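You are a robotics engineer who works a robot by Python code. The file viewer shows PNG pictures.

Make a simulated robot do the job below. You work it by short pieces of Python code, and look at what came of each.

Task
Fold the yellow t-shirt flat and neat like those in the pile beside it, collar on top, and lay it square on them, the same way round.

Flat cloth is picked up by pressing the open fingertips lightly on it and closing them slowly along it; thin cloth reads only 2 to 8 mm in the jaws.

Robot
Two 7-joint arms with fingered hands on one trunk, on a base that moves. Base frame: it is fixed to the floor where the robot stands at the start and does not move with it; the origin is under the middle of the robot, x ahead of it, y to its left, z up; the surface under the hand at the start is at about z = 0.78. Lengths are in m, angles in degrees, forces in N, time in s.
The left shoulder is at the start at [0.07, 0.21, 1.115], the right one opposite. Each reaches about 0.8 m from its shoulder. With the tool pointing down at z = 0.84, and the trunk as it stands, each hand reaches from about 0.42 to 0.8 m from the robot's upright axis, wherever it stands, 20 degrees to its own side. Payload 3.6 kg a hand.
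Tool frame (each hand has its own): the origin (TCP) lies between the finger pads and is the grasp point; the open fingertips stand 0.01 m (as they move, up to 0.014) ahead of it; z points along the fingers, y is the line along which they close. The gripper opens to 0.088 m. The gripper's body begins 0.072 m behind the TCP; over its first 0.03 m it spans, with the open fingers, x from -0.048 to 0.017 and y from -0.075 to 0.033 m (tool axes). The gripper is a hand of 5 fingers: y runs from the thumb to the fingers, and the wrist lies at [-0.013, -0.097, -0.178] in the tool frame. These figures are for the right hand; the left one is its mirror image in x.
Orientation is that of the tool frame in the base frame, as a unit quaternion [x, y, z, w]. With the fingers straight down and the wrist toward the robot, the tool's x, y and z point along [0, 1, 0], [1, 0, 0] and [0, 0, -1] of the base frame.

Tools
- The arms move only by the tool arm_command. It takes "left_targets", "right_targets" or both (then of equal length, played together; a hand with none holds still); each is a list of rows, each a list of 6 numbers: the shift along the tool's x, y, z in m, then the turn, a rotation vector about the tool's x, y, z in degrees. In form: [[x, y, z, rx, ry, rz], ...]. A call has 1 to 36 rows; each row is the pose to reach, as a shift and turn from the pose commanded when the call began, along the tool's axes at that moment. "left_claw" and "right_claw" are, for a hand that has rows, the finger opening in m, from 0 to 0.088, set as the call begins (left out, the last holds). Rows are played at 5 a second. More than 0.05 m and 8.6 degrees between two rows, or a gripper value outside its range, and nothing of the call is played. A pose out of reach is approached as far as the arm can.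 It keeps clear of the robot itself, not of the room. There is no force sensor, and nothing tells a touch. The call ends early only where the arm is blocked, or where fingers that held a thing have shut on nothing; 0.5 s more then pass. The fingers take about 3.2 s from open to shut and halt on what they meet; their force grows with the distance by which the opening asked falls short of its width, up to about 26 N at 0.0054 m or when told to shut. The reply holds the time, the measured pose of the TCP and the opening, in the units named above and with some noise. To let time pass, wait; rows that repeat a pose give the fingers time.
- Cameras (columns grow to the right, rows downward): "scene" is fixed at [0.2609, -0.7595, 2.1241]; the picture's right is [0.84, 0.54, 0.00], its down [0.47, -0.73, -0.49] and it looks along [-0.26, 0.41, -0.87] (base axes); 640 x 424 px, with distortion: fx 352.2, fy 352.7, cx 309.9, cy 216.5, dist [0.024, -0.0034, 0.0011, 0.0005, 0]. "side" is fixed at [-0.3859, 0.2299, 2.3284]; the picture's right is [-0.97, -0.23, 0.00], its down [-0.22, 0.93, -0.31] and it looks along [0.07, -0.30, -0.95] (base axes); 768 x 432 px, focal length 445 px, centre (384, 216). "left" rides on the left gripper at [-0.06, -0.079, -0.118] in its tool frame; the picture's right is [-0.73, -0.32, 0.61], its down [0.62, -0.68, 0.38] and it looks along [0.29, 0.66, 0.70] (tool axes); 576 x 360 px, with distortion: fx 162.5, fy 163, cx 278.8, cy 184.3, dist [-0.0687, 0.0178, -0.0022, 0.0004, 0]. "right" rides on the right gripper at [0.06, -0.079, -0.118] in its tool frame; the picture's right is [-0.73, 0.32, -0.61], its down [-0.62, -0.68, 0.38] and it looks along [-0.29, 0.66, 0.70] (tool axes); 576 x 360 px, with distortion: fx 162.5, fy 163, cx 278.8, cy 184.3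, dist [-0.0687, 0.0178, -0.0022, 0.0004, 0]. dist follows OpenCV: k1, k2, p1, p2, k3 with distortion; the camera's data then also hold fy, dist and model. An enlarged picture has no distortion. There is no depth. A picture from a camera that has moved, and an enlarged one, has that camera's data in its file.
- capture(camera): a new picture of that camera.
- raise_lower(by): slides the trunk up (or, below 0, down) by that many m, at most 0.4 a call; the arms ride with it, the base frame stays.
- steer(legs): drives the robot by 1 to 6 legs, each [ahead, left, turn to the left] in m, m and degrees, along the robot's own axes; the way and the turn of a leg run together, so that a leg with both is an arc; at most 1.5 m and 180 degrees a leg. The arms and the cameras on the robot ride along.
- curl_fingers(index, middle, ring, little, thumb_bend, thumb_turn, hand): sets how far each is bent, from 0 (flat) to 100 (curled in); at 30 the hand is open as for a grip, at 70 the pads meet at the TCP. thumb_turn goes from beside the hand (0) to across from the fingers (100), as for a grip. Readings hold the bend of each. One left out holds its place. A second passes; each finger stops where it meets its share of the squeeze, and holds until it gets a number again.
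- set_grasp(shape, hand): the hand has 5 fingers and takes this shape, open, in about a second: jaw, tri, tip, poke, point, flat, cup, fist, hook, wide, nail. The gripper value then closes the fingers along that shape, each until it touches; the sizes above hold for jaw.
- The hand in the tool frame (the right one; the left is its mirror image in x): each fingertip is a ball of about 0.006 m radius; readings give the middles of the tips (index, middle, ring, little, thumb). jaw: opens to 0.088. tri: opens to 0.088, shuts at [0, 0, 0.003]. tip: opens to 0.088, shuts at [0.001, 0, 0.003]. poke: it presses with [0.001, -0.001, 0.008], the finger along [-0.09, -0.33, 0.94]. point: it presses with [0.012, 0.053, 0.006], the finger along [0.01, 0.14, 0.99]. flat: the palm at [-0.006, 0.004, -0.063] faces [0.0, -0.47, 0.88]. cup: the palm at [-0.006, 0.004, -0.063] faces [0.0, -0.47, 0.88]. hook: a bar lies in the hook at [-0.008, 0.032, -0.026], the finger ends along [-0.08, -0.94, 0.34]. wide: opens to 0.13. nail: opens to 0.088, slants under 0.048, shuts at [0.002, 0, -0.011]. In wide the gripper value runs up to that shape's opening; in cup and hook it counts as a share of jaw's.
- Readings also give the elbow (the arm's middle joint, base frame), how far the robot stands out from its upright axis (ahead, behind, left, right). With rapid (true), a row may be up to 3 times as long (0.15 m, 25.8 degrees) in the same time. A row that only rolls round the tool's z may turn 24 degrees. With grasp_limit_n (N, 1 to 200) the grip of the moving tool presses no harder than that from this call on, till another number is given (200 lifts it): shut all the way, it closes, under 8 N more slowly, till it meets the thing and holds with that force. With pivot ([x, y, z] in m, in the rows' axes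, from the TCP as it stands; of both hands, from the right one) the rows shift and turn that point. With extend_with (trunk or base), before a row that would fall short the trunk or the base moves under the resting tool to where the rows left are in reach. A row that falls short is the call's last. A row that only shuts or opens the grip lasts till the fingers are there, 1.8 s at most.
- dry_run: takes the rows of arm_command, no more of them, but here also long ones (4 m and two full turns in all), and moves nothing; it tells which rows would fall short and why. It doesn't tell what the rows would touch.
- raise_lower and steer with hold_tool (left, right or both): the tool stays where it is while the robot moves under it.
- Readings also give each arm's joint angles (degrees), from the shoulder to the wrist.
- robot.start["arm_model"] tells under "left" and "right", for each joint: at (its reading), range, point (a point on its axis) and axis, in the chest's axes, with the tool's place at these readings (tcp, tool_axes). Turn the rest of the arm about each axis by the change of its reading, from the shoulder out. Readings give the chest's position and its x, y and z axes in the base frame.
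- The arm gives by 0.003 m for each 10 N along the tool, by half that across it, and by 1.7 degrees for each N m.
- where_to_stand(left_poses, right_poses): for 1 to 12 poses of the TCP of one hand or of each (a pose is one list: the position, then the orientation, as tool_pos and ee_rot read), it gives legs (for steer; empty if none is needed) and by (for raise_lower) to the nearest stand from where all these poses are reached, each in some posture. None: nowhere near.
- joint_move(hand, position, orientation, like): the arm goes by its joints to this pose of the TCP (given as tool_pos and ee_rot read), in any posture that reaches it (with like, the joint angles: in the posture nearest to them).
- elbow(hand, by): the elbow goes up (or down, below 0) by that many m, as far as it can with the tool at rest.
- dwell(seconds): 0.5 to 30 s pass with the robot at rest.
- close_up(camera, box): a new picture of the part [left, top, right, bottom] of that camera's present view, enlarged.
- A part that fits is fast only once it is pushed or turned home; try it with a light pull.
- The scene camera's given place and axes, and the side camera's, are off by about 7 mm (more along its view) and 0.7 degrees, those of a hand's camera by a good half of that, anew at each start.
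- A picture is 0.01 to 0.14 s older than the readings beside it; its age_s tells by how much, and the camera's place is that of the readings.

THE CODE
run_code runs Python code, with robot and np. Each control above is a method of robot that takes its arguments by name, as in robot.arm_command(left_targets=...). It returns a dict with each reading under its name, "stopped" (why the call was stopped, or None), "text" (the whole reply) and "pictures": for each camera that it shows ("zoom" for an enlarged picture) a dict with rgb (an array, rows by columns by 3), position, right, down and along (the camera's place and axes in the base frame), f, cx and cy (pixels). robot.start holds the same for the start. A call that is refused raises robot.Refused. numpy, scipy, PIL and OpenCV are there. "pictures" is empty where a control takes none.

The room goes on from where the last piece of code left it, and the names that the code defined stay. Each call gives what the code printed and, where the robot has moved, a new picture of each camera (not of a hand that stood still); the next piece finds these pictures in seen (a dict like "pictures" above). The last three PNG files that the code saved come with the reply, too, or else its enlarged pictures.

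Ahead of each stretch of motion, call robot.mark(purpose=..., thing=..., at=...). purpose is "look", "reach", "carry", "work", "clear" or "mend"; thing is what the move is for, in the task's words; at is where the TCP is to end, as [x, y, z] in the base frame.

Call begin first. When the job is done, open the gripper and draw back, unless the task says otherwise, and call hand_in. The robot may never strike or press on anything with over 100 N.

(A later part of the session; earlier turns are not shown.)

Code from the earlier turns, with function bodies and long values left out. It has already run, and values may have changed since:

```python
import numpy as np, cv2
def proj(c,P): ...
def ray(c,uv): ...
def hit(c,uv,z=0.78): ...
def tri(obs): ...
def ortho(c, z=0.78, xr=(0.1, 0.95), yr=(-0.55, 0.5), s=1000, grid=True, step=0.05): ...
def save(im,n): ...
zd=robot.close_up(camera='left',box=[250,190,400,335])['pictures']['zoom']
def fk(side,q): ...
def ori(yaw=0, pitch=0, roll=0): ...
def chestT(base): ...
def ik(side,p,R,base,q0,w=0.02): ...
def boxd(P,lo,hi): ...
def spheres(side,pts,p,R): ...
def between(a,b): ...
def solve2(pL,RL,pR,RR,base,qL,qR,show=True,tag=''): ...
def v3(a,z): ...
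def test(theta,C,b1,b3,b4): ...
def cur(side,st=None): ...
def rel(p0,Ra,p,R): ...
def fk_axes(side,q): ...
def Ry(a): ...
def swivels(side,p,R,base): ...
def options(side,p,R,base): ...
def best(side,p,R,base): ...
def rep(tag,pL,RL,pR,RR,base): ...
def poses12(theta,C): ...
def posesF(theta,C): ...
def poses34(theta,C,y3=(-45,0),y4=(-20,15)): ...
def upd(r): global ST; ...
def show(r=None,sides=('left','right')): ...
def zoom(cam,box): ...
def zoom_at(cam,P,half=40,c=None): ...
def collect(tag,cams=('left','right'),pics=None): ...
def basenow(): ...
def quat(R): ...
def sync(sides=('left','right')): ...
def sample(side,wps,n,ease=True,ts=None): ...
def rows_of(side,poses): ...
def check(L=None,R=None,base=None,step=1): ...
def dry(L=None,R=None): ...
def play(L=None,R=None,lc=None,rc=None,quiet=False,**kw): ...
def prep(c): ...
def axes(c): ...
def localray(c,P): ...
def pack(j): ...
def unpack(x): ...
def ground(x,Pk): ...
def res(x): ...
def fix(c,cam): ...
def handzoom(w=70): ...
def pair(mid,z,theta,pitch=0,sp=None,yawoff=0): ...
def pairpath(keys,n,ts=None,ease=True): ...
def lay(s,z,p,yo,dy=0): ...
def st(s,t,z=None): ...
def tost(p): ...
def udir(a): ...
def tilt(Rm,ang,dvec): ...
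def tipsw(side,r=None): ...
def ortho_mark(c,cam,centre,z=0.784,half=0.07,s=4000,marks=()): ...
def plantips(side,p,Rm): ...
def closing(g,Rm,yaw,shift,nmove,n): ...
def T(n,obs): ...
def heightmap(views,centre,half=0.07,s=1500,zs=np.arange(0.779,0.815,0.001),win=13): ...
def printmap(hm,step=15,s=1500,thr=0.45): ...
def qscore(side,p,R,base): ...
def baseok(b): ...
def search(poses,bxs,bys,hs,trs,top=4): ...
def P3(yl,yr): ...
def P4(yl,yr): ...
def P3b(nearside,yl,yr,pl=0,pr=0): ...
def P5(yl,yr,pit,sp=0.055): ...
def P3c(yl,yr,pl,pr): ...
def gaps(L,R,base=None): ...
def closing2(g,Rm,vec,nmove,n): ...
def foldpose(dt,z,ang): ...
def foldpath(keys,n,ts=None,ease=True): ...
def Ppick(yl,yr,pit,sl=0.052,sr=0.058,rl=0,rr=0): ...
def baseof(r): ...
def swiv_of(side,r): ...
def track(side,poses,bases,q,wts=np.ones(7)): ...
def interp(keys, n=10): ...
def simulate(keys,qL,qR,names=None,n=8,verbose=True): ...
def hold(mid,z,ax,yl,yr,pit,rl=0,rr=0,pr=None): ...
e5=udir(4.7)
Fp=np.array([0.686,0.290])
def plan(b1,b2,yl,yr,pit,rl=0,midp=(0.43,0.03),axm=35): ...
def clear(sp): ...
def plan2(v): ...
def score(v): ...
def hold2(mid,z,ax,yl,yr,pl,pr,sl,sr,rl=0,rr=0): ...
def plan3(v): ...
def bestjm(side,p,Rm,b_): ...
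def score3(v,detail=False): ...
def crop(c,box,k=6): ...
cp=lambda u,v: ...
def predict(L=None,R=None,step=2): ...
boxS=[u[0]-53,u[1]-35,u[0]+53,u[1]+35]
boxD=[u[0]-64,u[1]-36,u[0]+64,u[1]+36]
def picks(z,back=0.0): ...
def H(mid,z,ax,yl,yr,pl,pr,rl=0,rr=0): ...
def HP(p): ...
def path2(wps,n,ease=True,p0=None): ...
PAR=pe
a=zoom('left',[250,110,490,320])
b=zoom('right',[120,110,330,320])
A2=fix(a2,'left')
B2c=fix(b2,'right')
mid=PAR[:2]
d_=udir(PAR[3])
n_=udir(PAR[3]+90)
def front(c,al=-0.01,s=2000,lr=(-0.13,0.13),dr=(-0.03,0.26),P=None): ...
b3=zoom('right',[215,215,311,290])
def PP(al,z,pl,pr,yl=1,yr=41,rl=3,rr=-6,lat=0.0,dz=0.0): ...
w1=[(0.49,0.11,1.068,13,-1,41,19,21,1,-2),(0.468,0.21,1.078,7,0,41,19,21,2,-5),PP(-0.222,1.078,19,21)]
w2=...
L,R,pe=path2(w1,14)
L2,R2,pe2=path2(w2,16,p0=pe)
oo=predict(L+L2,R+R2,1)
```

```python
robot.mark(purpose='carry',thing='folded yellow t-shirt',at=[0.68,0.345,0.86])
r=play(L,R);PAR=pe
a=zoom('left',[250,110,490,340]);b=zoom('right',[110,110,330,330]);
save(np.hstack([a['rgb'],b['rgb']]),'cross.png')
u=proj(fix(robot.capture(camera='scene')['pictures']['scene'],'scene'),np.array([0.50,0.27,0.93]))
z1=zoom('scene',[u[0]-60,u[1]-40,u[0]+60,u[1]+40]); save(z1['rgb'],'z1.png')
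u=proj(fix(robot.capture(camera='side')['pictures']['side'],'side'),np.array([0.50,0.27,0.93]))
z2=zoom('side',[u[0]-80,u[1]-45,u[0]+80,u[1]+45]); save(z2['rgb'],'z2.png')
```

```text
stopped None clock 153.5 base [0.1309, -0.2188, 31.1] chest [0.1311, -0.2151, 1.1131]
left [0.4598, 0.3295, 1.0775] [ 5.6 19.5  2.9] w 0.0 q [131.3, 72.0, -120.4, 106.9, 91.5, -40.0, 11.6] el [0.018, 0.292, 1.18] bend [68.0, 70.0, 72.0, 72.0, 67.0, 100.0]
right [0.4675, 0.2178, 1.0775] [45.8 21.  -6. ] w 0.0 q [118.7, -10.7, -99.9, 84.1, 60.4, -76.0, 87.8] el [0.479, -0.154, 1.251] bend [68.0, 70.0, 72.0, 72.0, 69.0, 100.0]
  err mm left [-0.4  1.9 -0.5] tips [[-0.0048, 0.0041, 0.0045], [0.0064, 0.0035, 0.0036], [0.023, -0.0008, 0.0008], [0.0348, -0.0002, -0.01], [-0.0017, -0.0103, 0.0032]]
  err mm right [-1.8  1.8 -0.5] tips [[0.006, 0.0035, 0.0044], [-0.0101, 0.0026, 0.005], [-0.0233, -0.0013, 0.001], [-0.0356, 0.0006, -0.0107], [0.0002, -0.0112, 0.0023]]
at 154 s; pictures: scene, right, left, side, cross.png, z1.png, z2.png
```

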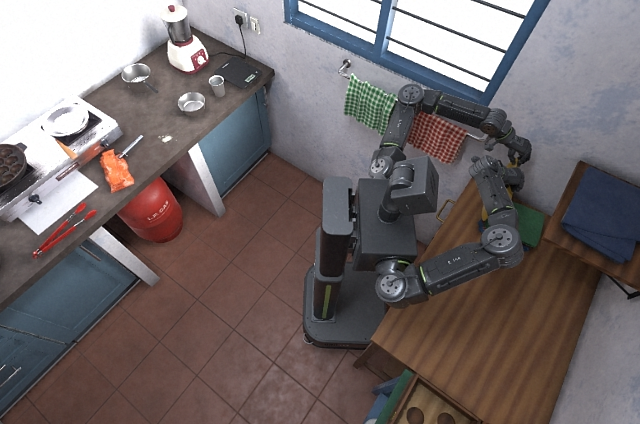

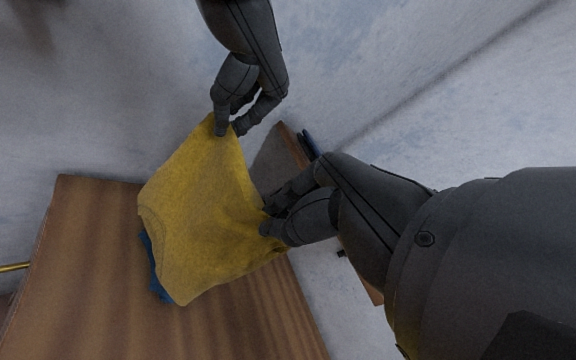

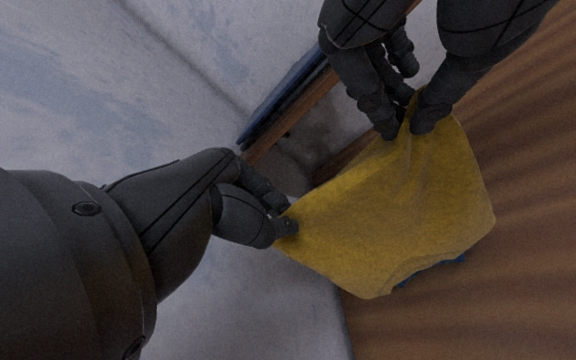

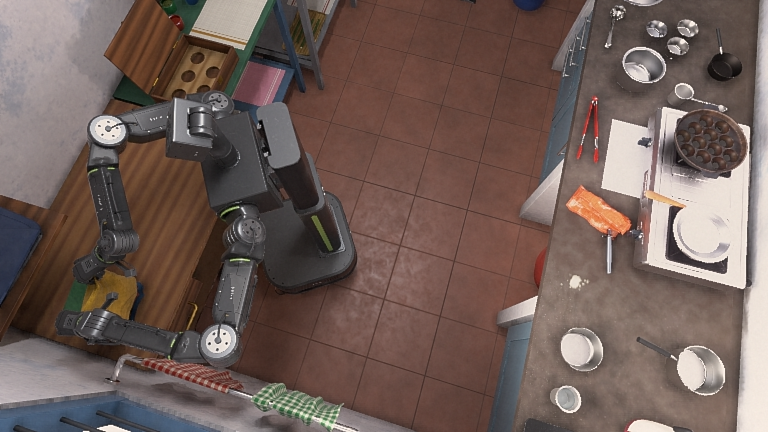

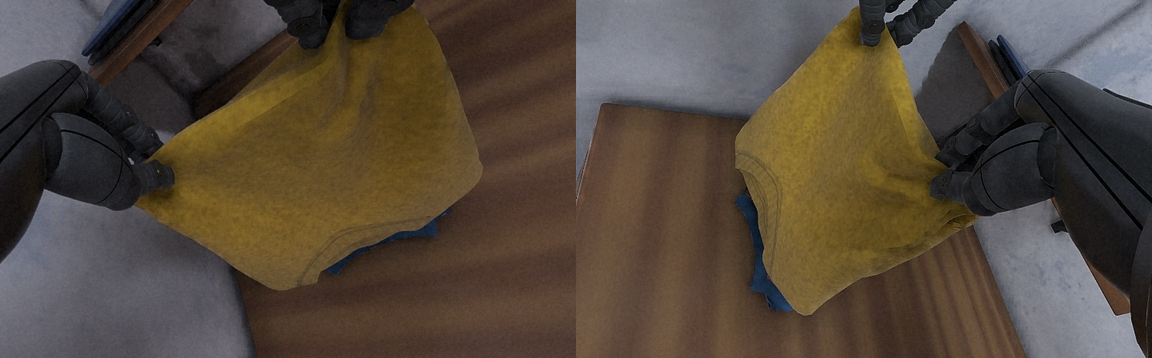

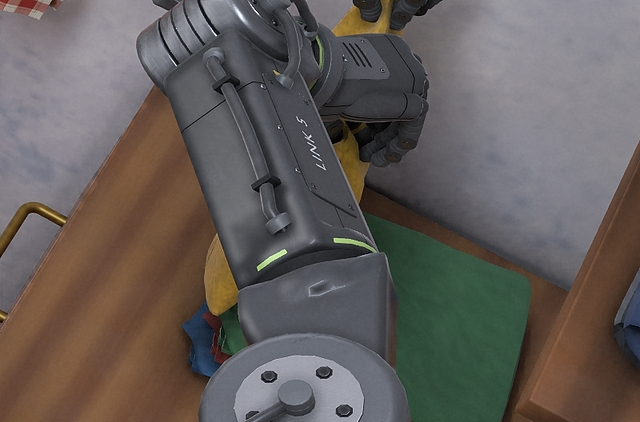

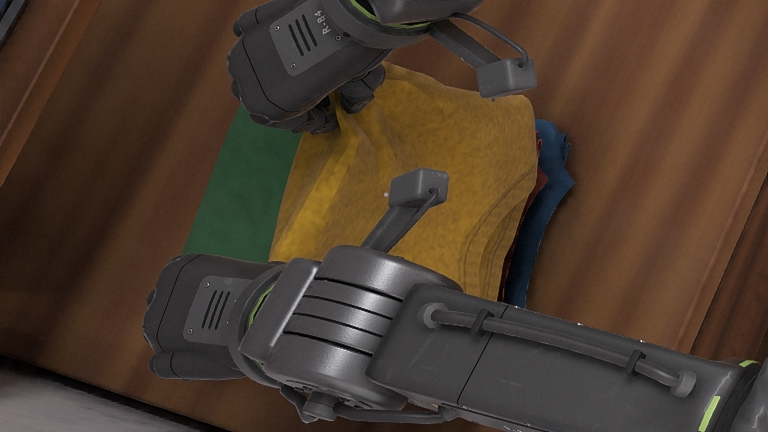

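```python
a=zoom('left',[250,110,490,340]);b=zoom('right',[110,110,330,330]);
save(np.hstack([front(fix(a,'left')),front(fix(b,'right'))]),'front.png')
a2=zoom('left',[345,195,505,315]);b2=zoom('right',[120,185,240,315]);save(np.hstack([a2['rgb'],b2['rgb']]),'low.png')
a3=zoom('left',[360,70,470,160]);b3=zoom('right',[190,90,280,160]);save(np.hstack([a3['rgb'],b3['rgb']]),'cross.png')
```

```text
at 154 s; pictures: front.png, low.png, cross.png
```

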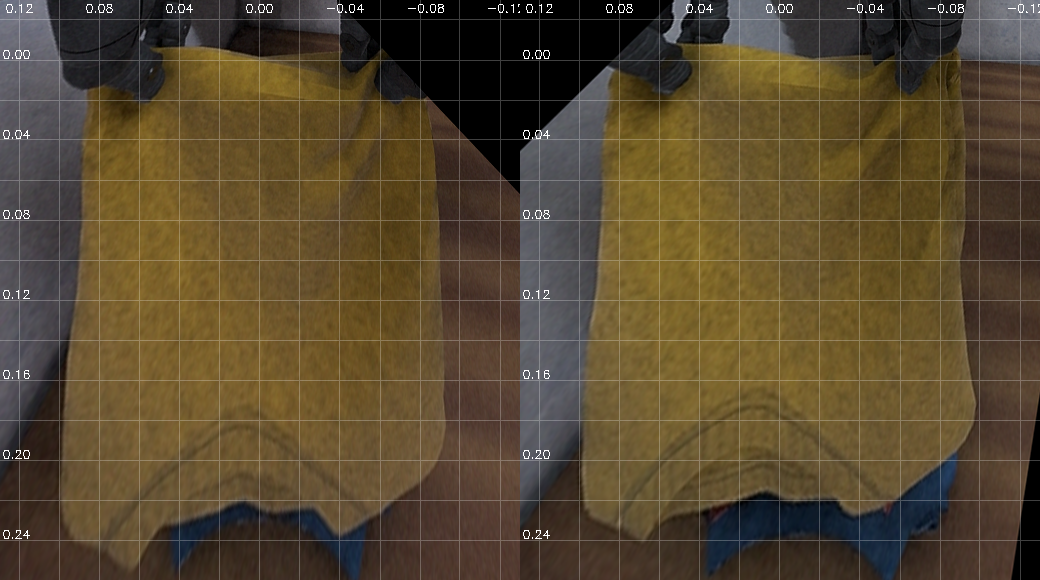

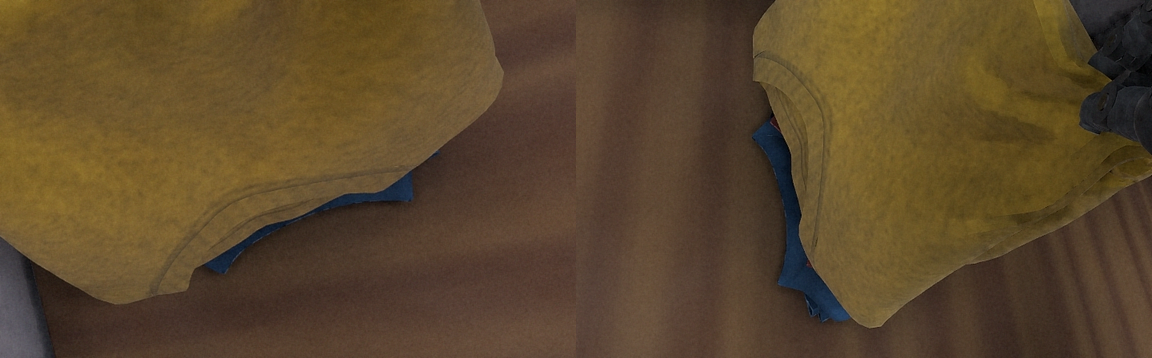

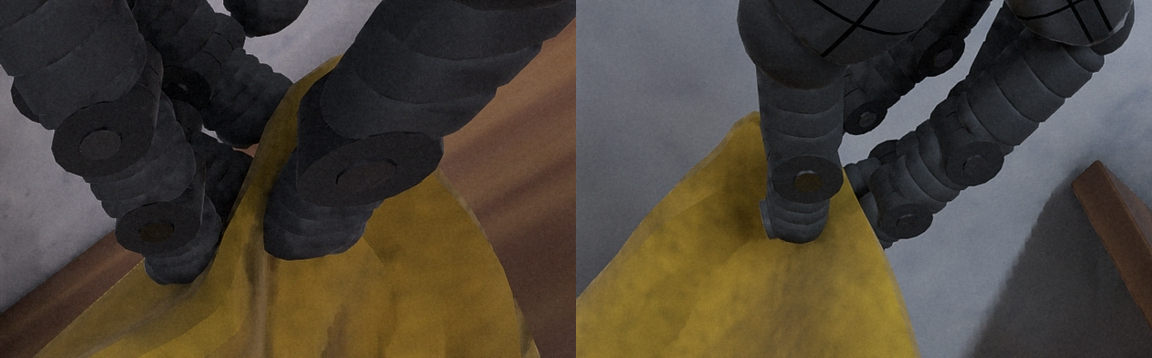

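```python
A2=fix(a2,'left');B2c=fix(b2,'right')
mid=PAR[:2];d_=udir(PAR[3]);n_=udir(PAR[3]+90)
for nm,ua,ub in [('collar seam L',(155,295),(753-576,53)),('collar seam R',(409,170),(812-576,262)),('neck tip L',(188,290),(753-576,80)),('neck tip R',(380,193),(800-576,243)),('shoulder R',(503,82),(872-576,327)),('shoulder L',(116,304),(754-576,30)),('blue tip L',(224,273),(751-576,135)),('blue tip R',(411,202),(779-576,286))]:
    p,e=tri([(A2,ua),(B2c,ub)]);print(nm,np.round(p,4),np.round(e,4),'along %.3f left %.3f down %.3f'%((p[:2]-mid)@d_,(p[:2]-mid)@n_,PAR[2]-p[2]))
```

```text
collar seam L [0.4352 0.335  0.8803] [0.0005 0.0005] along -0.024 left 0.065 down 0.198
collar seam R [0.4601 0.2181 0.8513] [0.002 0.002] along -0.009 left -0.053 down 0.227
neck tip L [0.4366 0.3223 0.8711] [0.0011 0.0011] along -0.024 left 0.053 down 0.207
neck tip R [0.4597 0.2318 0.8401] [0.0025 0.0025] along -0.008 left -0.039 down 0.238
shoulder R [0.4702 0.1748 0.8765] [0.0036 0.0036] along -0.003 left -0.097 down 0.202
shoulder L [0.4413 0.3595 0.8659] [0.0013 0.0013] along -0.016 left 0.089 down 0.212
blue tip L [0.4607 0.3185 0.7919] [0.0007 0.0007] along -0.000 left 0.047 down 0.286
blue tip R [0.4724 0.2198 0.7739] [0.002 0.002] along 0.003 left -0.052 down 0.304
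at 154 s; pictures: none, as the robot has not moved
```

```python
def layw(y1,y2,pm,rlm):
    return [PP(-0.203,1.049,22,24,1+y1/2,41+y2/2),PP(-0.157,1.022,pm-4,pm-3,1+y1,41+y2,rlm),PP(-0.10,0.975,pm,pm,1+y1,41+y2,rlm),PP(-0.046,0.915,27,27,1+y1/2,41+y2/2),PP(-0.004,0.864,17.5,17.5)]
for args in [(0,0,33,3),(3,0,33,3),(3,2,33,6),(2,0,30,5)]:
    print(args);L2,R2,pe2=path2(layw(*args),16);oo=predict(L2,R2,1)
for s_ in ('left','right'): print([np.round(o['q']).astype(int).tolist() for o in oo[s_][1::2] if o])
```

```text
(0, 0, 33, 3)
left 95/j25/r78 97/j25/r76 99/j24/r69 100/j24/r56 102/j26/r43 102/j30/r33 101/j36/r29 100/j41/r24 100/j42/r20 104/j39/r24 109/j32/r27 118/j22/r36 111/j33/r39 106/j39/r45 103/j43/w50 101/j44/w49
right 120/j6/s121 120/j7/s114 121/j8/s103 121/j9/s89 121/j11/s72 121/j13/s55 121/j15/s41 121/j18/s34 121/j18/s36 121/j18/s47 120/j18/s53 120/j17/s43 120/j16/s35 119/j15/s30 118/j14/s27 117/j12/s27
gap [25, 26, 27, 28, 29, 29, 30, 30, 30, 29, 28, 26, 25, 23, 22, 20]
(3, 0, 33, 3)
left 95/j25/r78 97/j25/r76 99/j24/r71 100/j25/r60 101/j28/r49 101/j32/r40 100/j37/r36 100/j41/r30 100/j42/r27 103/j39/r28 109/j32/r30 117/j24/r38 128/j13/r51 106/j39/r46 102/j44/w50 100/j44/w49
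right 120/j6/s121 120/j7/s114 121/j8/s103 121/j9/s89 121/j11/s72 121/j13/s55 121/j15/s41 121/j18/s34 121/j18/s36 121/j18/s47 120/j18/s53 120/j17/s43 120/j16/s35 119/j15/s30 118/j14/s27 117/j12/s27
gap [24, 24, 24, 24, 24, 24, 25, 25, 25, 25, 25, 24, 23, 22, 21, 20]
(3, 2, 33, 6)
left 95/j25/r78 97/j25/r76 99/j24/r71 100/j26/r63 100/j30/r56 100/j34/r48 100/j38/r41 99/j42/r32 100/j43/r30 104/j38/r31 110/j31/r30 118/j23/r38 128/j13/r51 105/j40/r46 102/j45/w50 99/j44/w49
right 120/j6/s121 120/j8/s113 121/j9/s103 121/j11/s89 121/j13/s72 121/j15/s54 121/j17/s40 121/j19/s33 121/j19/s36 120/j19/s47 120/j18/s51 120/j18/s41 119/j16/s34 119/j15/s29 118/j14/s27 117/j12/s27
gap [25, 26, 26, 25, 23, 24, 24, 24, 25, 26, 27, 26, 25, 23, 22, 20]
(2, 0, 30, 5)
left 95/j26/r78 97/j25/r75 98/j25/r71 100/j25/r64 102/j27/r57 103/j29/r49 103/j33/r43 102/j37/r36 103/j38/r31 105/j36/r30 110/j31/r30 116/j25/r37 114/j29/r41 108/j37/r46 104/j42/w50 102/j44/w49
right 120/j6/s122 120/j7/s114 121/j8/s104 121/j10/s88 121/j12/s69 121/j14/s52 121/j16/s38 121/j18/s31 120/j18/s34 120/j18/s47 120/j18/s51 119/j17/s42 119/j16/s35 118/j15/s31 117/j14/s28 116/j12/s27
gap [24, 25, 24, 22, 21, 21, 21, 22, 22, 24, 25, 25, 24, 23, 22, 20]
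[[128, 71, -122, 107, 85, -34, 17], [122, 67, -122, 105, 73, -28, 28], [113, 62, -118, 101, 58, -23, 42], [101, 56, -110, 93, 44, -19, 51], [96, 49, -111, 83, 45, -14, 51], [98, 39, -122, 70, 55, -6, 50], [89, 33, -110, 58, 97, -13, 1], [84, 27, -102, 46, 105, -21, -14]]
[[116, -10, -103, 86, 55, -74, 91], [114, -8, -107, 86, 50, -71, 94], [110, -6, -111, 84, 44, -67, 96], [106, -5, -115, 80, 37, -62, 98], [101, -5, -118, 73, 34, -56, 97], [96, -6, -120, 64, 36, -49, 93], [92, -8, -120, 53, 44, -43, 83], [88, -11, -118, 42, 53, -39, 70]]
at 154 s; pictures: none, as the robot has not moved
```

```python
w=layw(3,2,33,5)
L,R,pe=path2(w[:3],10);predict(L,R,1)
r=play(L,R);PAR=pe
a=zoom('left',[250,110,560,360]);b=zoom('right',[40,110,330,360]);
save(np.hstack([a['rgb'],b['rgb']]),'cross.png')
u=proj(fix(robot.capture(camera='scene')['pictures']['scene'],'scene'),np.array([0.55,0.27,0.88]))
z1=zoom('scene',[u[0]-60,u[1]-40,u[0]+60,u[1]+40]); save(z1['rgb'],'z1.png')
u=proj(fix(robot.capture(camera='side')['pictures']['side'],'side'),np.array([0.55,0.27,0.88]))
z2=zoom('side',[u[0]-80,u[1]-45,u[0]+80,u[1]+45]); save(z2['rgb'],'z2.png')
```

```text
left 95/j26/r78 97/j25/r76 98/j25/r72 100/j25/r64 100/j28/r55 101/j32/r48 101/j35/r44 100/j38/r40 100/j40/r35 100/j42/r32
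right 120/j6/s122 120/j7/s114 121/j9/s104 121/j11/s91 121/j12/s75 121/j14/s60 121/j16/s47 121/j17/s38 121/j19/s34 121/j19/s33
gap [25, 25, 26, 26, 25, 25, 25, 26, 26, 26]
stopped None clock 156.6 base [0.1309, -0.2188, 31.1] chest [0.1319, -0.2151, 1.1132]
left [0.5809, 0.3383, 0.9744] [ 8.7 33.   4.5] w 0.0 q [97.1, 57.6, -106.9, 94.8, 31.5, -19.2, 62.0] el [0.115, 0.304, 1.128] bend [68.0, 70.0, 72.0, 72.0, 67.0, 100.0]
right [0.5894, 0.2267, 0.9746] [48.  33.  -6.3] w 0.0 q [92.7, 0.2, -100.7, 82.5, 21.2, -68.0, 87.8] el [0.547, -0.18, 1.122] bend [68.0, 70.0, 71.0, 72.0, 69.0, 100.0]
  err mm left [-0.8  0.7 -0.6] tips [[-0.0055, 0.0053, 0.0038], [0.0064, 0.0041, 0.0049], [0.023, -0.0008, 0.0008], [0.0348, -0.0002, -0.01], [-0.0017, -0.0103, 0.0032]]
  err mm right [-1.5  0.7 -0.4] tips [[0.006, 0.0035, 0.0044], [-0.0101, 0.0026, 0.005], [-0.0228, 0.0007, 0.0014], [-0.0357, -0.0002, -0.0109], [0.0002, -0.0112, 0.0023]]
at 157 s; pictures: scene, right, left, side, cross.png, z1.png, z2.png
```

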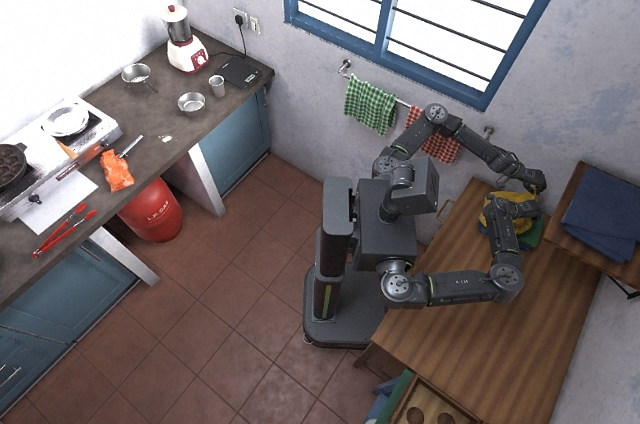

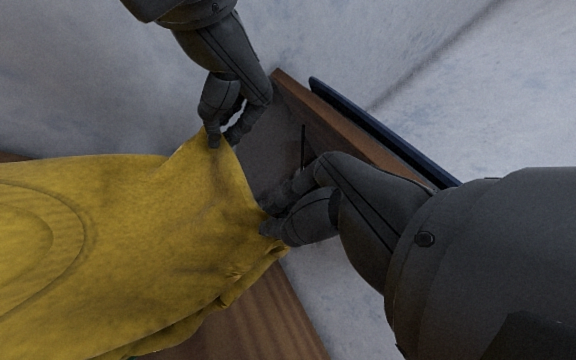

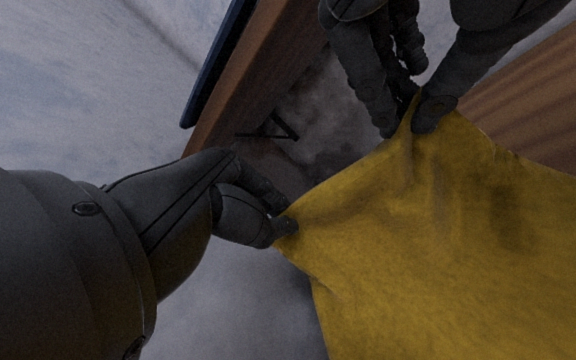

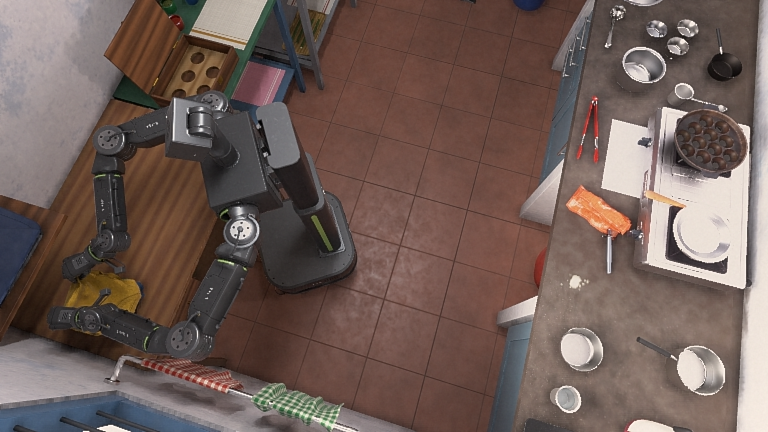

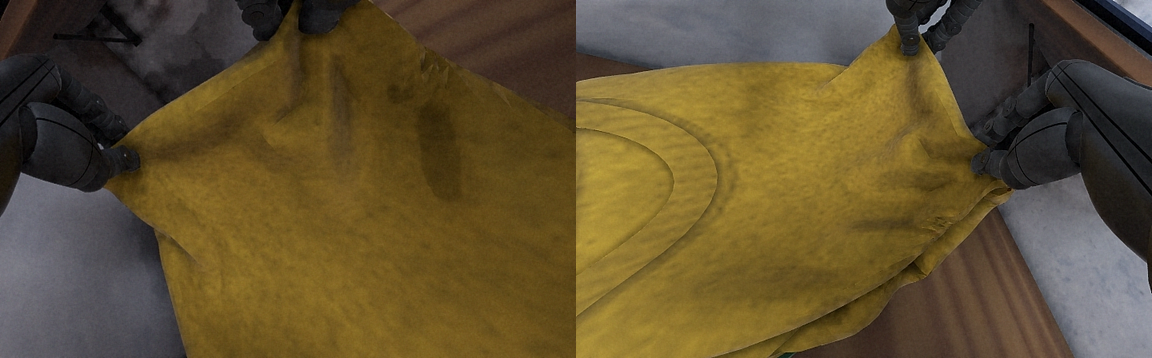

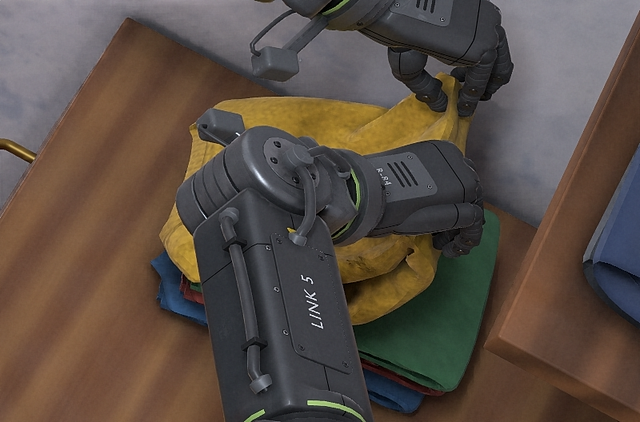

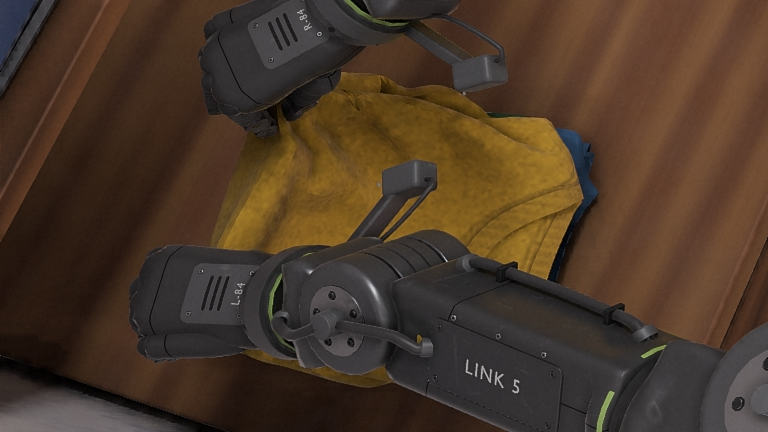

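```python
S1=fix(z1,'scene');D1=fix(z2,'side')
im=np.hstack([ortho(S1,0.845,(0.40,0.72),(0.13,0.43),2000,True,0.05),ortho(D1,0.845,(0.40,0.72),(0.13,0.43),2000,True,0.05)]);save(im,'o.png')
for nm,us,ud in [('neck tip R',(160,263),(583,197)),('shoulder R',(198,283),(548,119))]:
    p,e=tri([(S1,us),(D1,ud)]);print(nm,np.round(p,4),np.round(e,4))
u=proj(S1,np.array([0.55,0.2,0.88]))
u=proj(fix(seen['scene'],'scene'),np.array([0.55,0.25,0.89]))
z3=zoom('scene',[u[0]-40,u[1]-32,u[0]+40,u[1]+32]); save(cv2.resize(z3['rgb'],None,fx=1.6,fy=1.6,interpolation=cv2.INTER_CUBIC),'z3.png')
b3=zoom('right',[60,230,320,360]);save(cv2.resize(np.clip(b3['rgb'].astype(float)*1.5,0,255).astype(np.uint8),None,fx=1.8,fy=1.8),'edge.png')
```

```text
neck tip R [0.4764 0.2261 0.7882] [0.0009 0.0009]
shoulder R [0.4954 0.1828 0.842 ] [0.0028 0.0028]
at 157 s; pictures: o.png, z3.png, edge.png
```

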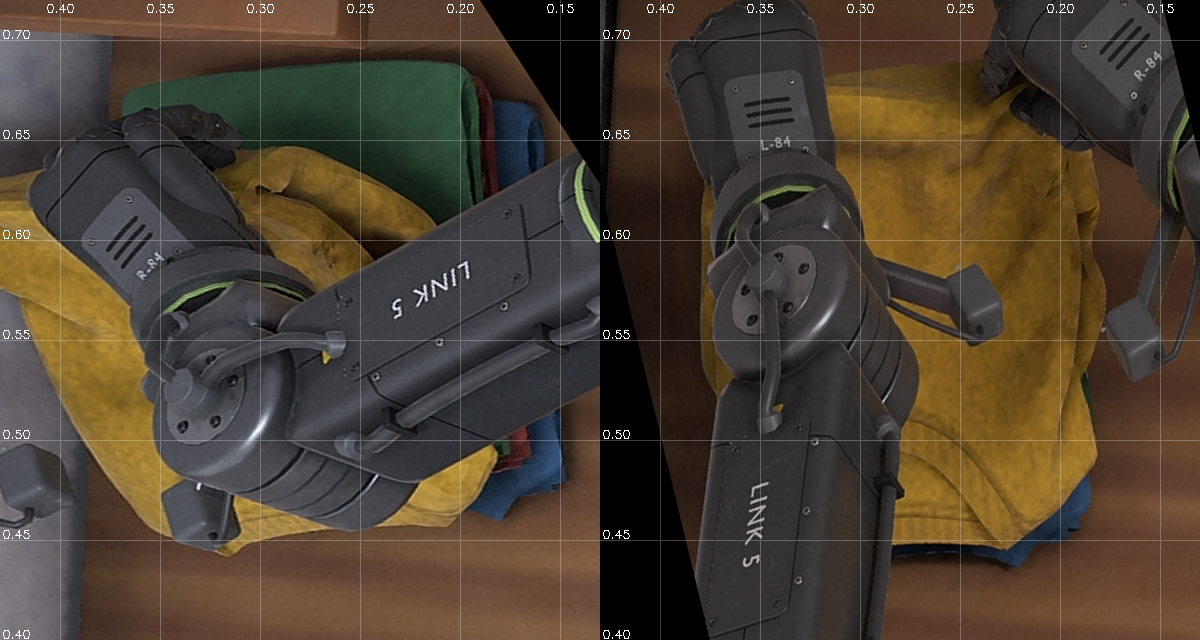

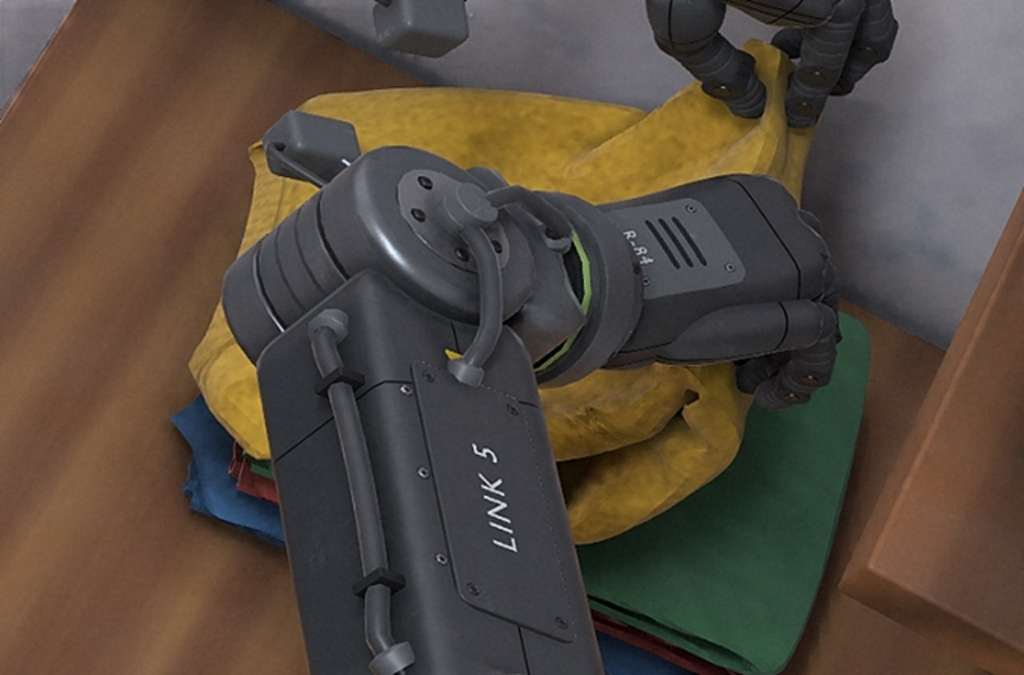

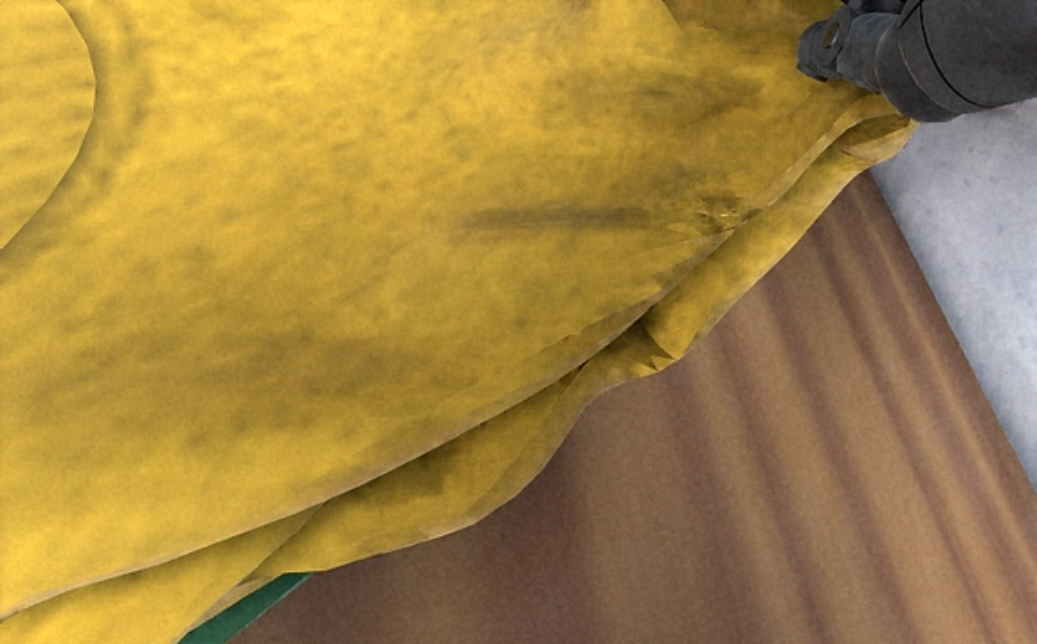

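```python
w3=[PP(-0.068,0.947,31,31,3.5,42.5,5),PP(-0.036,0.912,26,26,2.5,42,4),PP(0.0,0.868,17.5,17.5)]
L,R,pe=path2(w3,11);oo=predict(L,R,1);dry(L,R)
for s_ in ('left','right'): print([np.round(o['q']).astype(int).tolist() for o in oo[s_] if o])
# shelf clearance over a range of elbow places at the end pose
for side,j in (('left',0),('right',1)):
    o=options(side,*HP(pe)[j],basenow()); print(side,[(round(x['ps']),x['ck'][0],round(x['c']*1000)) for x in o[::3]])
```

```text
left 101/j40/r32 101/j40/r32 103/j39/r33 105/j37/r33 109/j33/r34 116/j25/r40 125/j16/r51 111/j33/r46 106/j40/w51 103/j44/w50 100/j43/w49
right 100/j15/s33 100/j17/s34 100/j19/s40 100/j22/s47 100/j23/s47 100/j22/s40 100/j21/s34 99/j19/s29 99/j18/s25 98/j16/s23 98/j14/s23
gap [26, 25, 25, 24, 24, 24, 24, 23, 22, 21, 20]
DRY: every row is in reach
[[96, 55, -107, 92, 31, -19, 62], [95, 53, -107, 89, 32, -18, 62], [94, 51, -108, 86, 33, -17, 61], [95, 48, -110, 82, 35, -15, 61], [96, 44, -114, 77, 39, -12, 60], [98, 39, -122, 72, 45, -8, 59], [101, 33, -131, 67, 51, -3, 61], [92, 34, -114, 61, 90, -12, 11], [88, 32, -107, 55, 97, -16, -2], [85, 29, -103, 50, 102, -20, -9], [83, 27, -100, 45, 105, -22, -15]]
[[92, 0, -101, 80, 21, -66, 88], [91, 1, -102, 78, 21, -64, 87], [90, 0, -102, 76, 22, -62, 86], [89, 0, -102, 73, 23, -59, 85], [89, 0, -103, 69, 24, -57, 83], [88, -1, -103, 65, 27, -54, 81], [87, -2, -103, 60, 29, -51, 78], [86, -4, -103, 55, 33, -49, 74], [85, -5, -103, 50, 36, -47, 70], [84, -7, -102, 45, 39, -45, 66], [83, -9, -102, 41, 42, -44, 62]]
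left [(0, 'w', 49), (9, 'w', 49), (18, 'w', 49), (27, 'w', 49), (36, 'w', 49), (45, 'w', 49), (54, 'w', 49), (63, 'w', 49), (72, 'w', 49), (81, 'w', 49), (90, 'w', 49), (99, 'w', 49), (108, 'w', 49), (117, 'w', 49), (126, 'w', 49)]
right [(6, 's', 23), (15, 's', 23), (24, 's', 23), (33, 's', 23), (42, 's', 23), (51, 's', 23), (60, 's', 23), (69, 's', 23), (78, 's', 23), (87, 's', 23), (96, 's', 23), (105, 's', 23), (114, 's', 23), (123, 's', 22), (132, 's', 21), (141, 's', 21)]
at 157 s; pictures: scene, side
```

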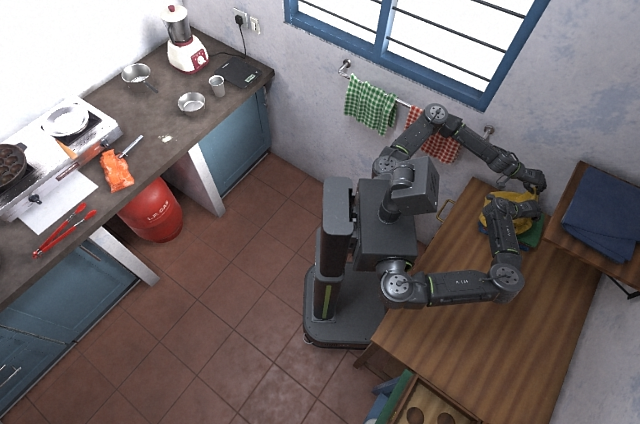

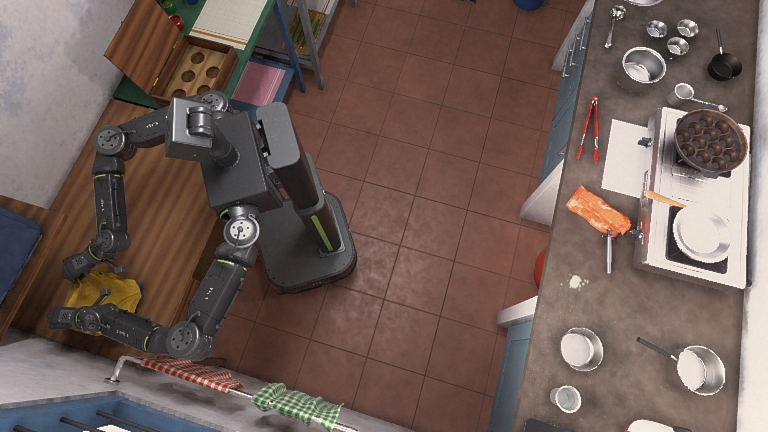

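```python
w3=[PP(-0.068,0.947,31,31,3.5,42.5,5),PP(-0.036,0.912,26,26,2.5,42,4),PP(-0.004,0.870,19,18.5)]
L,R,pe=path2(w3,11)
r=play(L,R);PAR=pe
def pileviews(z=0.85,name='o.png'):
    global zs,zd
    zs=zoom('scene',boxS);zd=zoom('side',boxD)
    im=np.hstack([ortho(fix(zs,'scene'),z,(0.42,0.74),(0.13,0.43),2000,True,0.05),ortho(fix(zd,'side'),z,(0.42,0.74),(0.13,0.43),2000,True,0.05)])
    G=np.array([(0.692,0.205),(0.678,0.375),(0.483,0.362),(0.467,0.319),(0.474,0.219),(0.497,0.183)])
    for k in (0,600): cv2.polylines(im,[np.round(np.stack([(0.43-G[:,1])*2000+k,(0.74-G[:,0])*2000],1)).astype(np.int32)],True,(0,255,255),1)
    save(im,name)
pileviews()
a=zoom('left',[200,40,560,330]);b=zoom('right',[30,40,370,330]);
save(np.hstack([a['rgb'],b['rgb']]),'cross.png')
save(np.hstack([zs['rgb'],zd['rgb'][:422]]),'z1.png')
```

```text
stopped None clock 159.5 base [0.1309, -0.2188, 31.1] chest [0.1325, -0.2153, 1.1083]
left [0.6773, 0.347, 0.8707] [ 5.6 19.1  3. ] w 0.0 q [100.7, 20.1, -147.5, 50.8, 25.3, 9.8, 103.0] el [0.285, 0.227, 1.139] bend [68.0, 70.0, 72.0, 72.0, 67.0, 100.0]
right [0.6855, 0.2354, 0.8704] [45.8 18.5 -6.1] w 0.0 q [79.3, -6.8, -91.3, 45.9, 31.8, -48.8, 60.4] el [0.518, -0.154, 1.052] bend [68.0, 70.0, 71.0, 72.0, 69.0, 100.0]
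  err mm left [-0.1  1.5  0.7] tips [[-0.0055, 0.0053, 0.0038], [0.0064, 0.0039, 0.0033], [0.023, -0.0008, 0.0008], [0.0348, -0.0002, -0.01], [-0.0017, -0.0103, 0.0032]]
  err mm right [-1.1  1.5  0.4] tips [[0.006, 0.0035, 0.0044], [-0.0101, 0.0026, 0.005], [-0.0228, 0.0007, 0.0014], [-0.0357, -0.0002, -0.0109], [0.0002, -0.0112, 0.0023]]
at 160 s; pictures: scene, right, left, side, o.png, cross.png, z1.png
```

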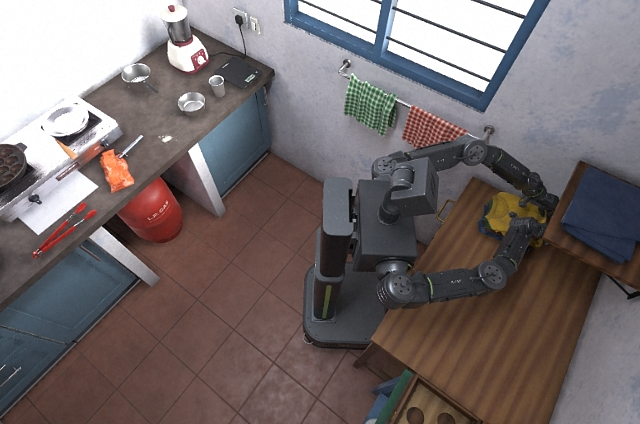

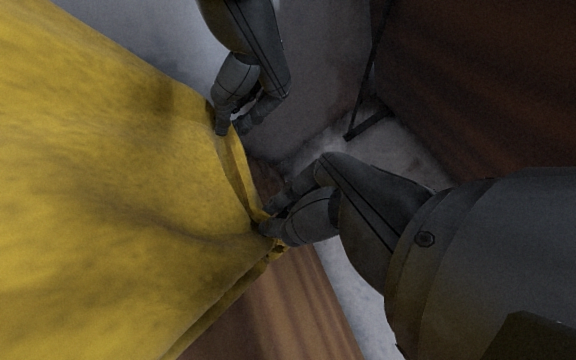

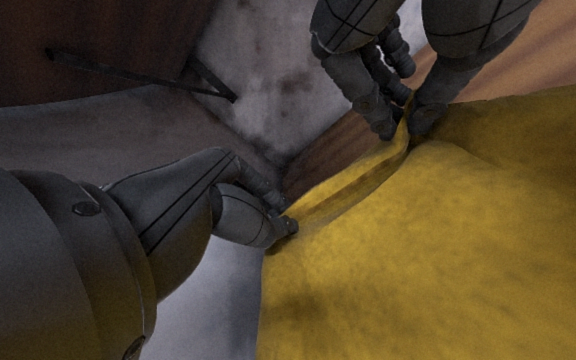

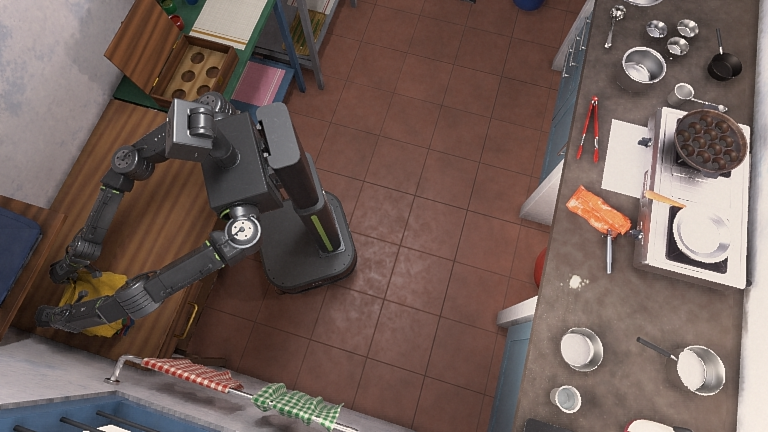

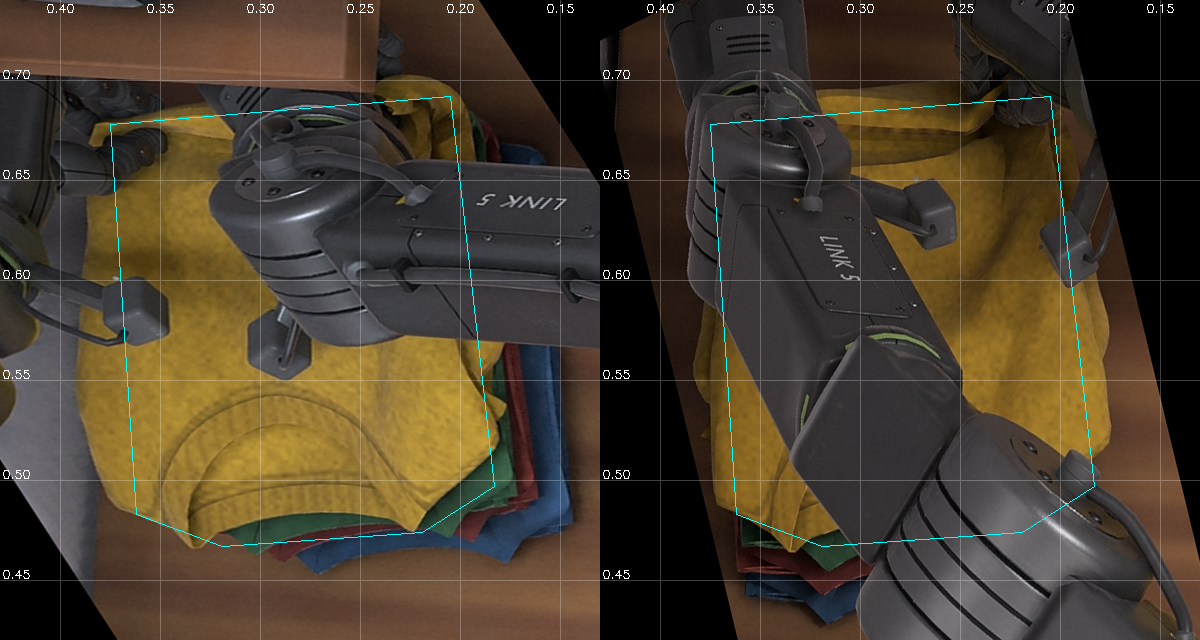

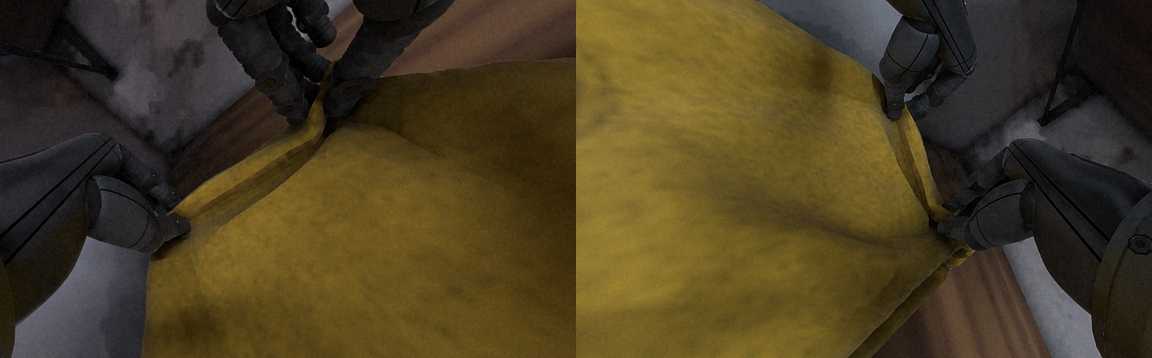

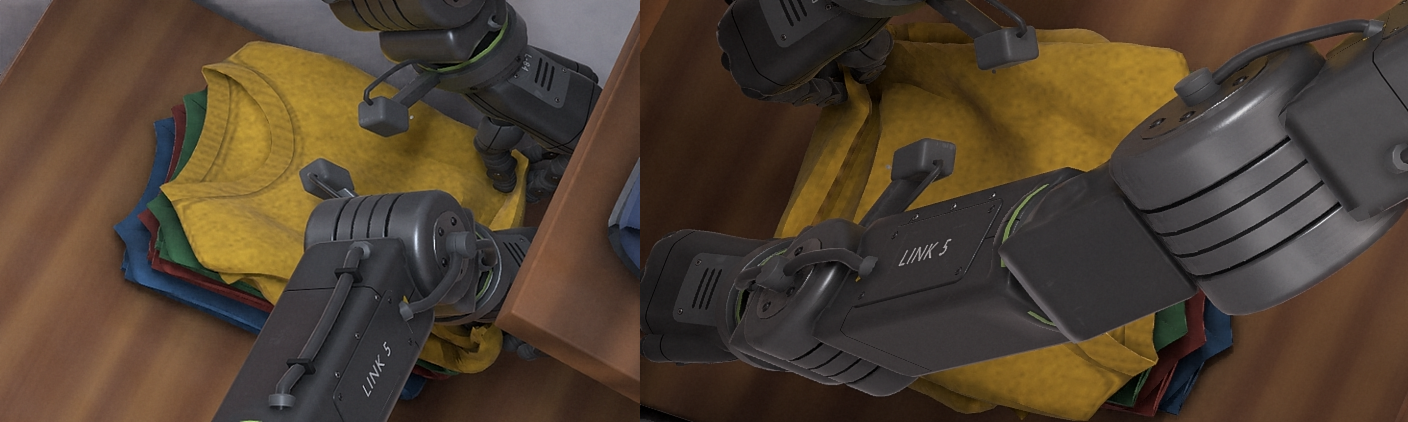

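```python
cl=robot.capture(camera='left')['pictures']['left'];cr=robot.capture(camera='right')['pictures']['right']
aL=zoom('left',[240,90,576,360]);bR=zoom('right',[0,0,320,360])
views=[fix(aL,'left'),fix(bR,'right'),fix(zs,'scene'),fix(zd,'side')]
hm=heightmap(views,(0.59,0.28),0.12,zs=np.arange(0.83,0.92,0.0015),win=19);printmap(hm,step=18,thr=0.35)
hm2=heightmap(views[:2],(0.59,0.28),0.12,zs=np.arange(0.83,0.92,0.0015),win=19);printmap(hm2,step=18,thr=0.45)
u=proj(fix(seen['scene'],'scene'),np.array([0.58,0.20,0.85]))
z3=zoom('scene',[u[0]-40,u[1]-26,u[0]+40,u[1]+26]); save(cv2.resize(z3['rgb'],None,fx=1.6,fy=1.6,interpolation=cv2.INTER_CUBIC),'z3.png')
b3=zoom('right',[120,220,320,360]);save(cv2.resize(np.clip(b3['rgb'].astype(float)*1.7,0,255).astype(np.uint8),None,fx=1.8,fy=1.8),'edge.png')
```

```text
400   388   376   364   352   340   328   316   304   292   280   268   256   244   232   220   208   196   184   172
  710     .     .     .     .    65     .     .     .     .     .     .    62    62     .     .     .     .     .     .     .
  698     .     .     .     .     .     .     .     .     .     .     .     .     .     .     .     .     .     .     .     .
  686     .     .     .     .     .     .     .     .     .     .     .     .     .     .     .     .     .     .     .     .
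  674     .     .     .     .     .     .     .    92    90    89     .    89    87    86     .     .     .     .     .     .
  662    54     .     .     .     .     .     .    96   102    90    90    90    90    87    84     .     .     .     .     .
  650     .     .     .     .     .     .     .     .    89    90    89    90    90    87    80    80     .     .     .     .
  638     .     .     .     .    96    96    83     .    90    93    90    92    92    90    80     .   110     .     .     .
  626     .     .     .     .    98    98     .    80    80    96    96    95    95    83    83    86   108     .     .     .
  614     .     .     .     .    96    99    99    81    80    78    78    78     .     .     .    86   113     .     .     .
  602     .     .     .     .     .    99   101   102     .     .     .     .     .     .    86    87     .     .     .     .
  590     .     .     .     .     .     .     .   114     .     .     .     .     .    84    87    89     .     .     .     .
  578     .     .     .     .     .     .    71    75     .     .     .     .     .    86    87    89     .     .     .     .
  566     .     .     .     .     .     .    74    78     .     .     .     .     .    87     .     .   102     .     .     .
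  554     .     .     .     .     .     .    84     .     .     .     .     .     .   105     .     .     .     .   102     .
  542     .     .     .     .     .     .     .     .     .     .     .     .     .     .    86    90    95   137     .     .
  530     .     .     .    86     .     .     .     .     .     .     .     .     .     .     .     .    90    90     .     .
  518     .     .     .    86     .     .     .     .     .     .     .     .     .     .     .     .     .     .    78     .
  506     .     .     .    83    83     .     .     .     .     .     .     .     .     .     .     .     .     .     .     .
  494     .     .     .    72    80    81     .     .     .     .     .     .     .     .     .     .     .     .     .     .
  482     .     .     .     .     .     .    77     .     .     .     .     .     .     .     .     .     .     .     .     .
        400   388   376   364   352   340   328   316   304   292   280   268   256   244   232   220   208   196   184   172
  710     .     .     .     .     .     .     .     .     .     .     .     .    62     .     .     .     .     .     .     .
  698     .     .     .     .     .     .     .     .     .     .     .     .     .     .     .     .     .     .     .     .
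  686     .     .     .     .     .     .     .     .     .     .     .     .     .     .     .     .     .     .     .     .
  674     .     .     .     .     .     .     .     .     .     .     .     .     .     .     .     .     .     .     .     .
  662     .     .     .     .     .     .     .    98    99    93    92    93     .     .     .     .     .     .     .     .
  650     .     .     .     .     .     .     .     .    89    98    99    92    90    89     .     .     .     .     .     .
  638     .     .     .     .    96    90    83     .    90    93    93    92    92    92     .     .    89     .     .     .
  626     .     .     .     .    98   102    99     .     .    96    96    95    95     .     .     .     .     .     .     .
  614     .     .     .     .    98   101    99    80    80   116     .     .     .     .     .     .     .     .     .     .
  602     .     .     .     .     .     .   102   110   114   120     .     .     .     .     .     .     .     .     .     .
  590     .     .     .     .     .     .     .     .     .     .     .     .     .     .     .     .     .     .     .     .
  578     .     .     .     .     .     .     .     .     .     .     .     .     .     .     .     .     .     .     .     .
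  566     .     .     .     .     .     .     .     .     .     .     .     .     .     .     .     .     .     .     .     .
  554     .     .     .     .     .     .     .     .     .     .     .     .     .     .     .     .     .     .     .     .
  542     .     .     .     .     .     .     .     .     .     .     .     .     .     .     .     .     .     .     .     .
  530     .     .     .     .     .     .     .     .     .     .     .     .     .     .     .     .     .     .     .     .
  518     .     .     .     .     .     .     .     .     .     .     .     .     .     .     .     .     .     .     .     .
  506     .     .     .     .     .     .     .     .     .     .     .     .     .     .     .     .     .     .     .     .
  494     .     .     .     .     .     .     .     .     .     .     .     .     .     .     .     .     .     .     .     .
  482     .     .     .     .     .     .     .     .     .     .     .     .     .     .     .     .     .     .     .     .
at 160 s; pictures: z3.png, edge.png
```

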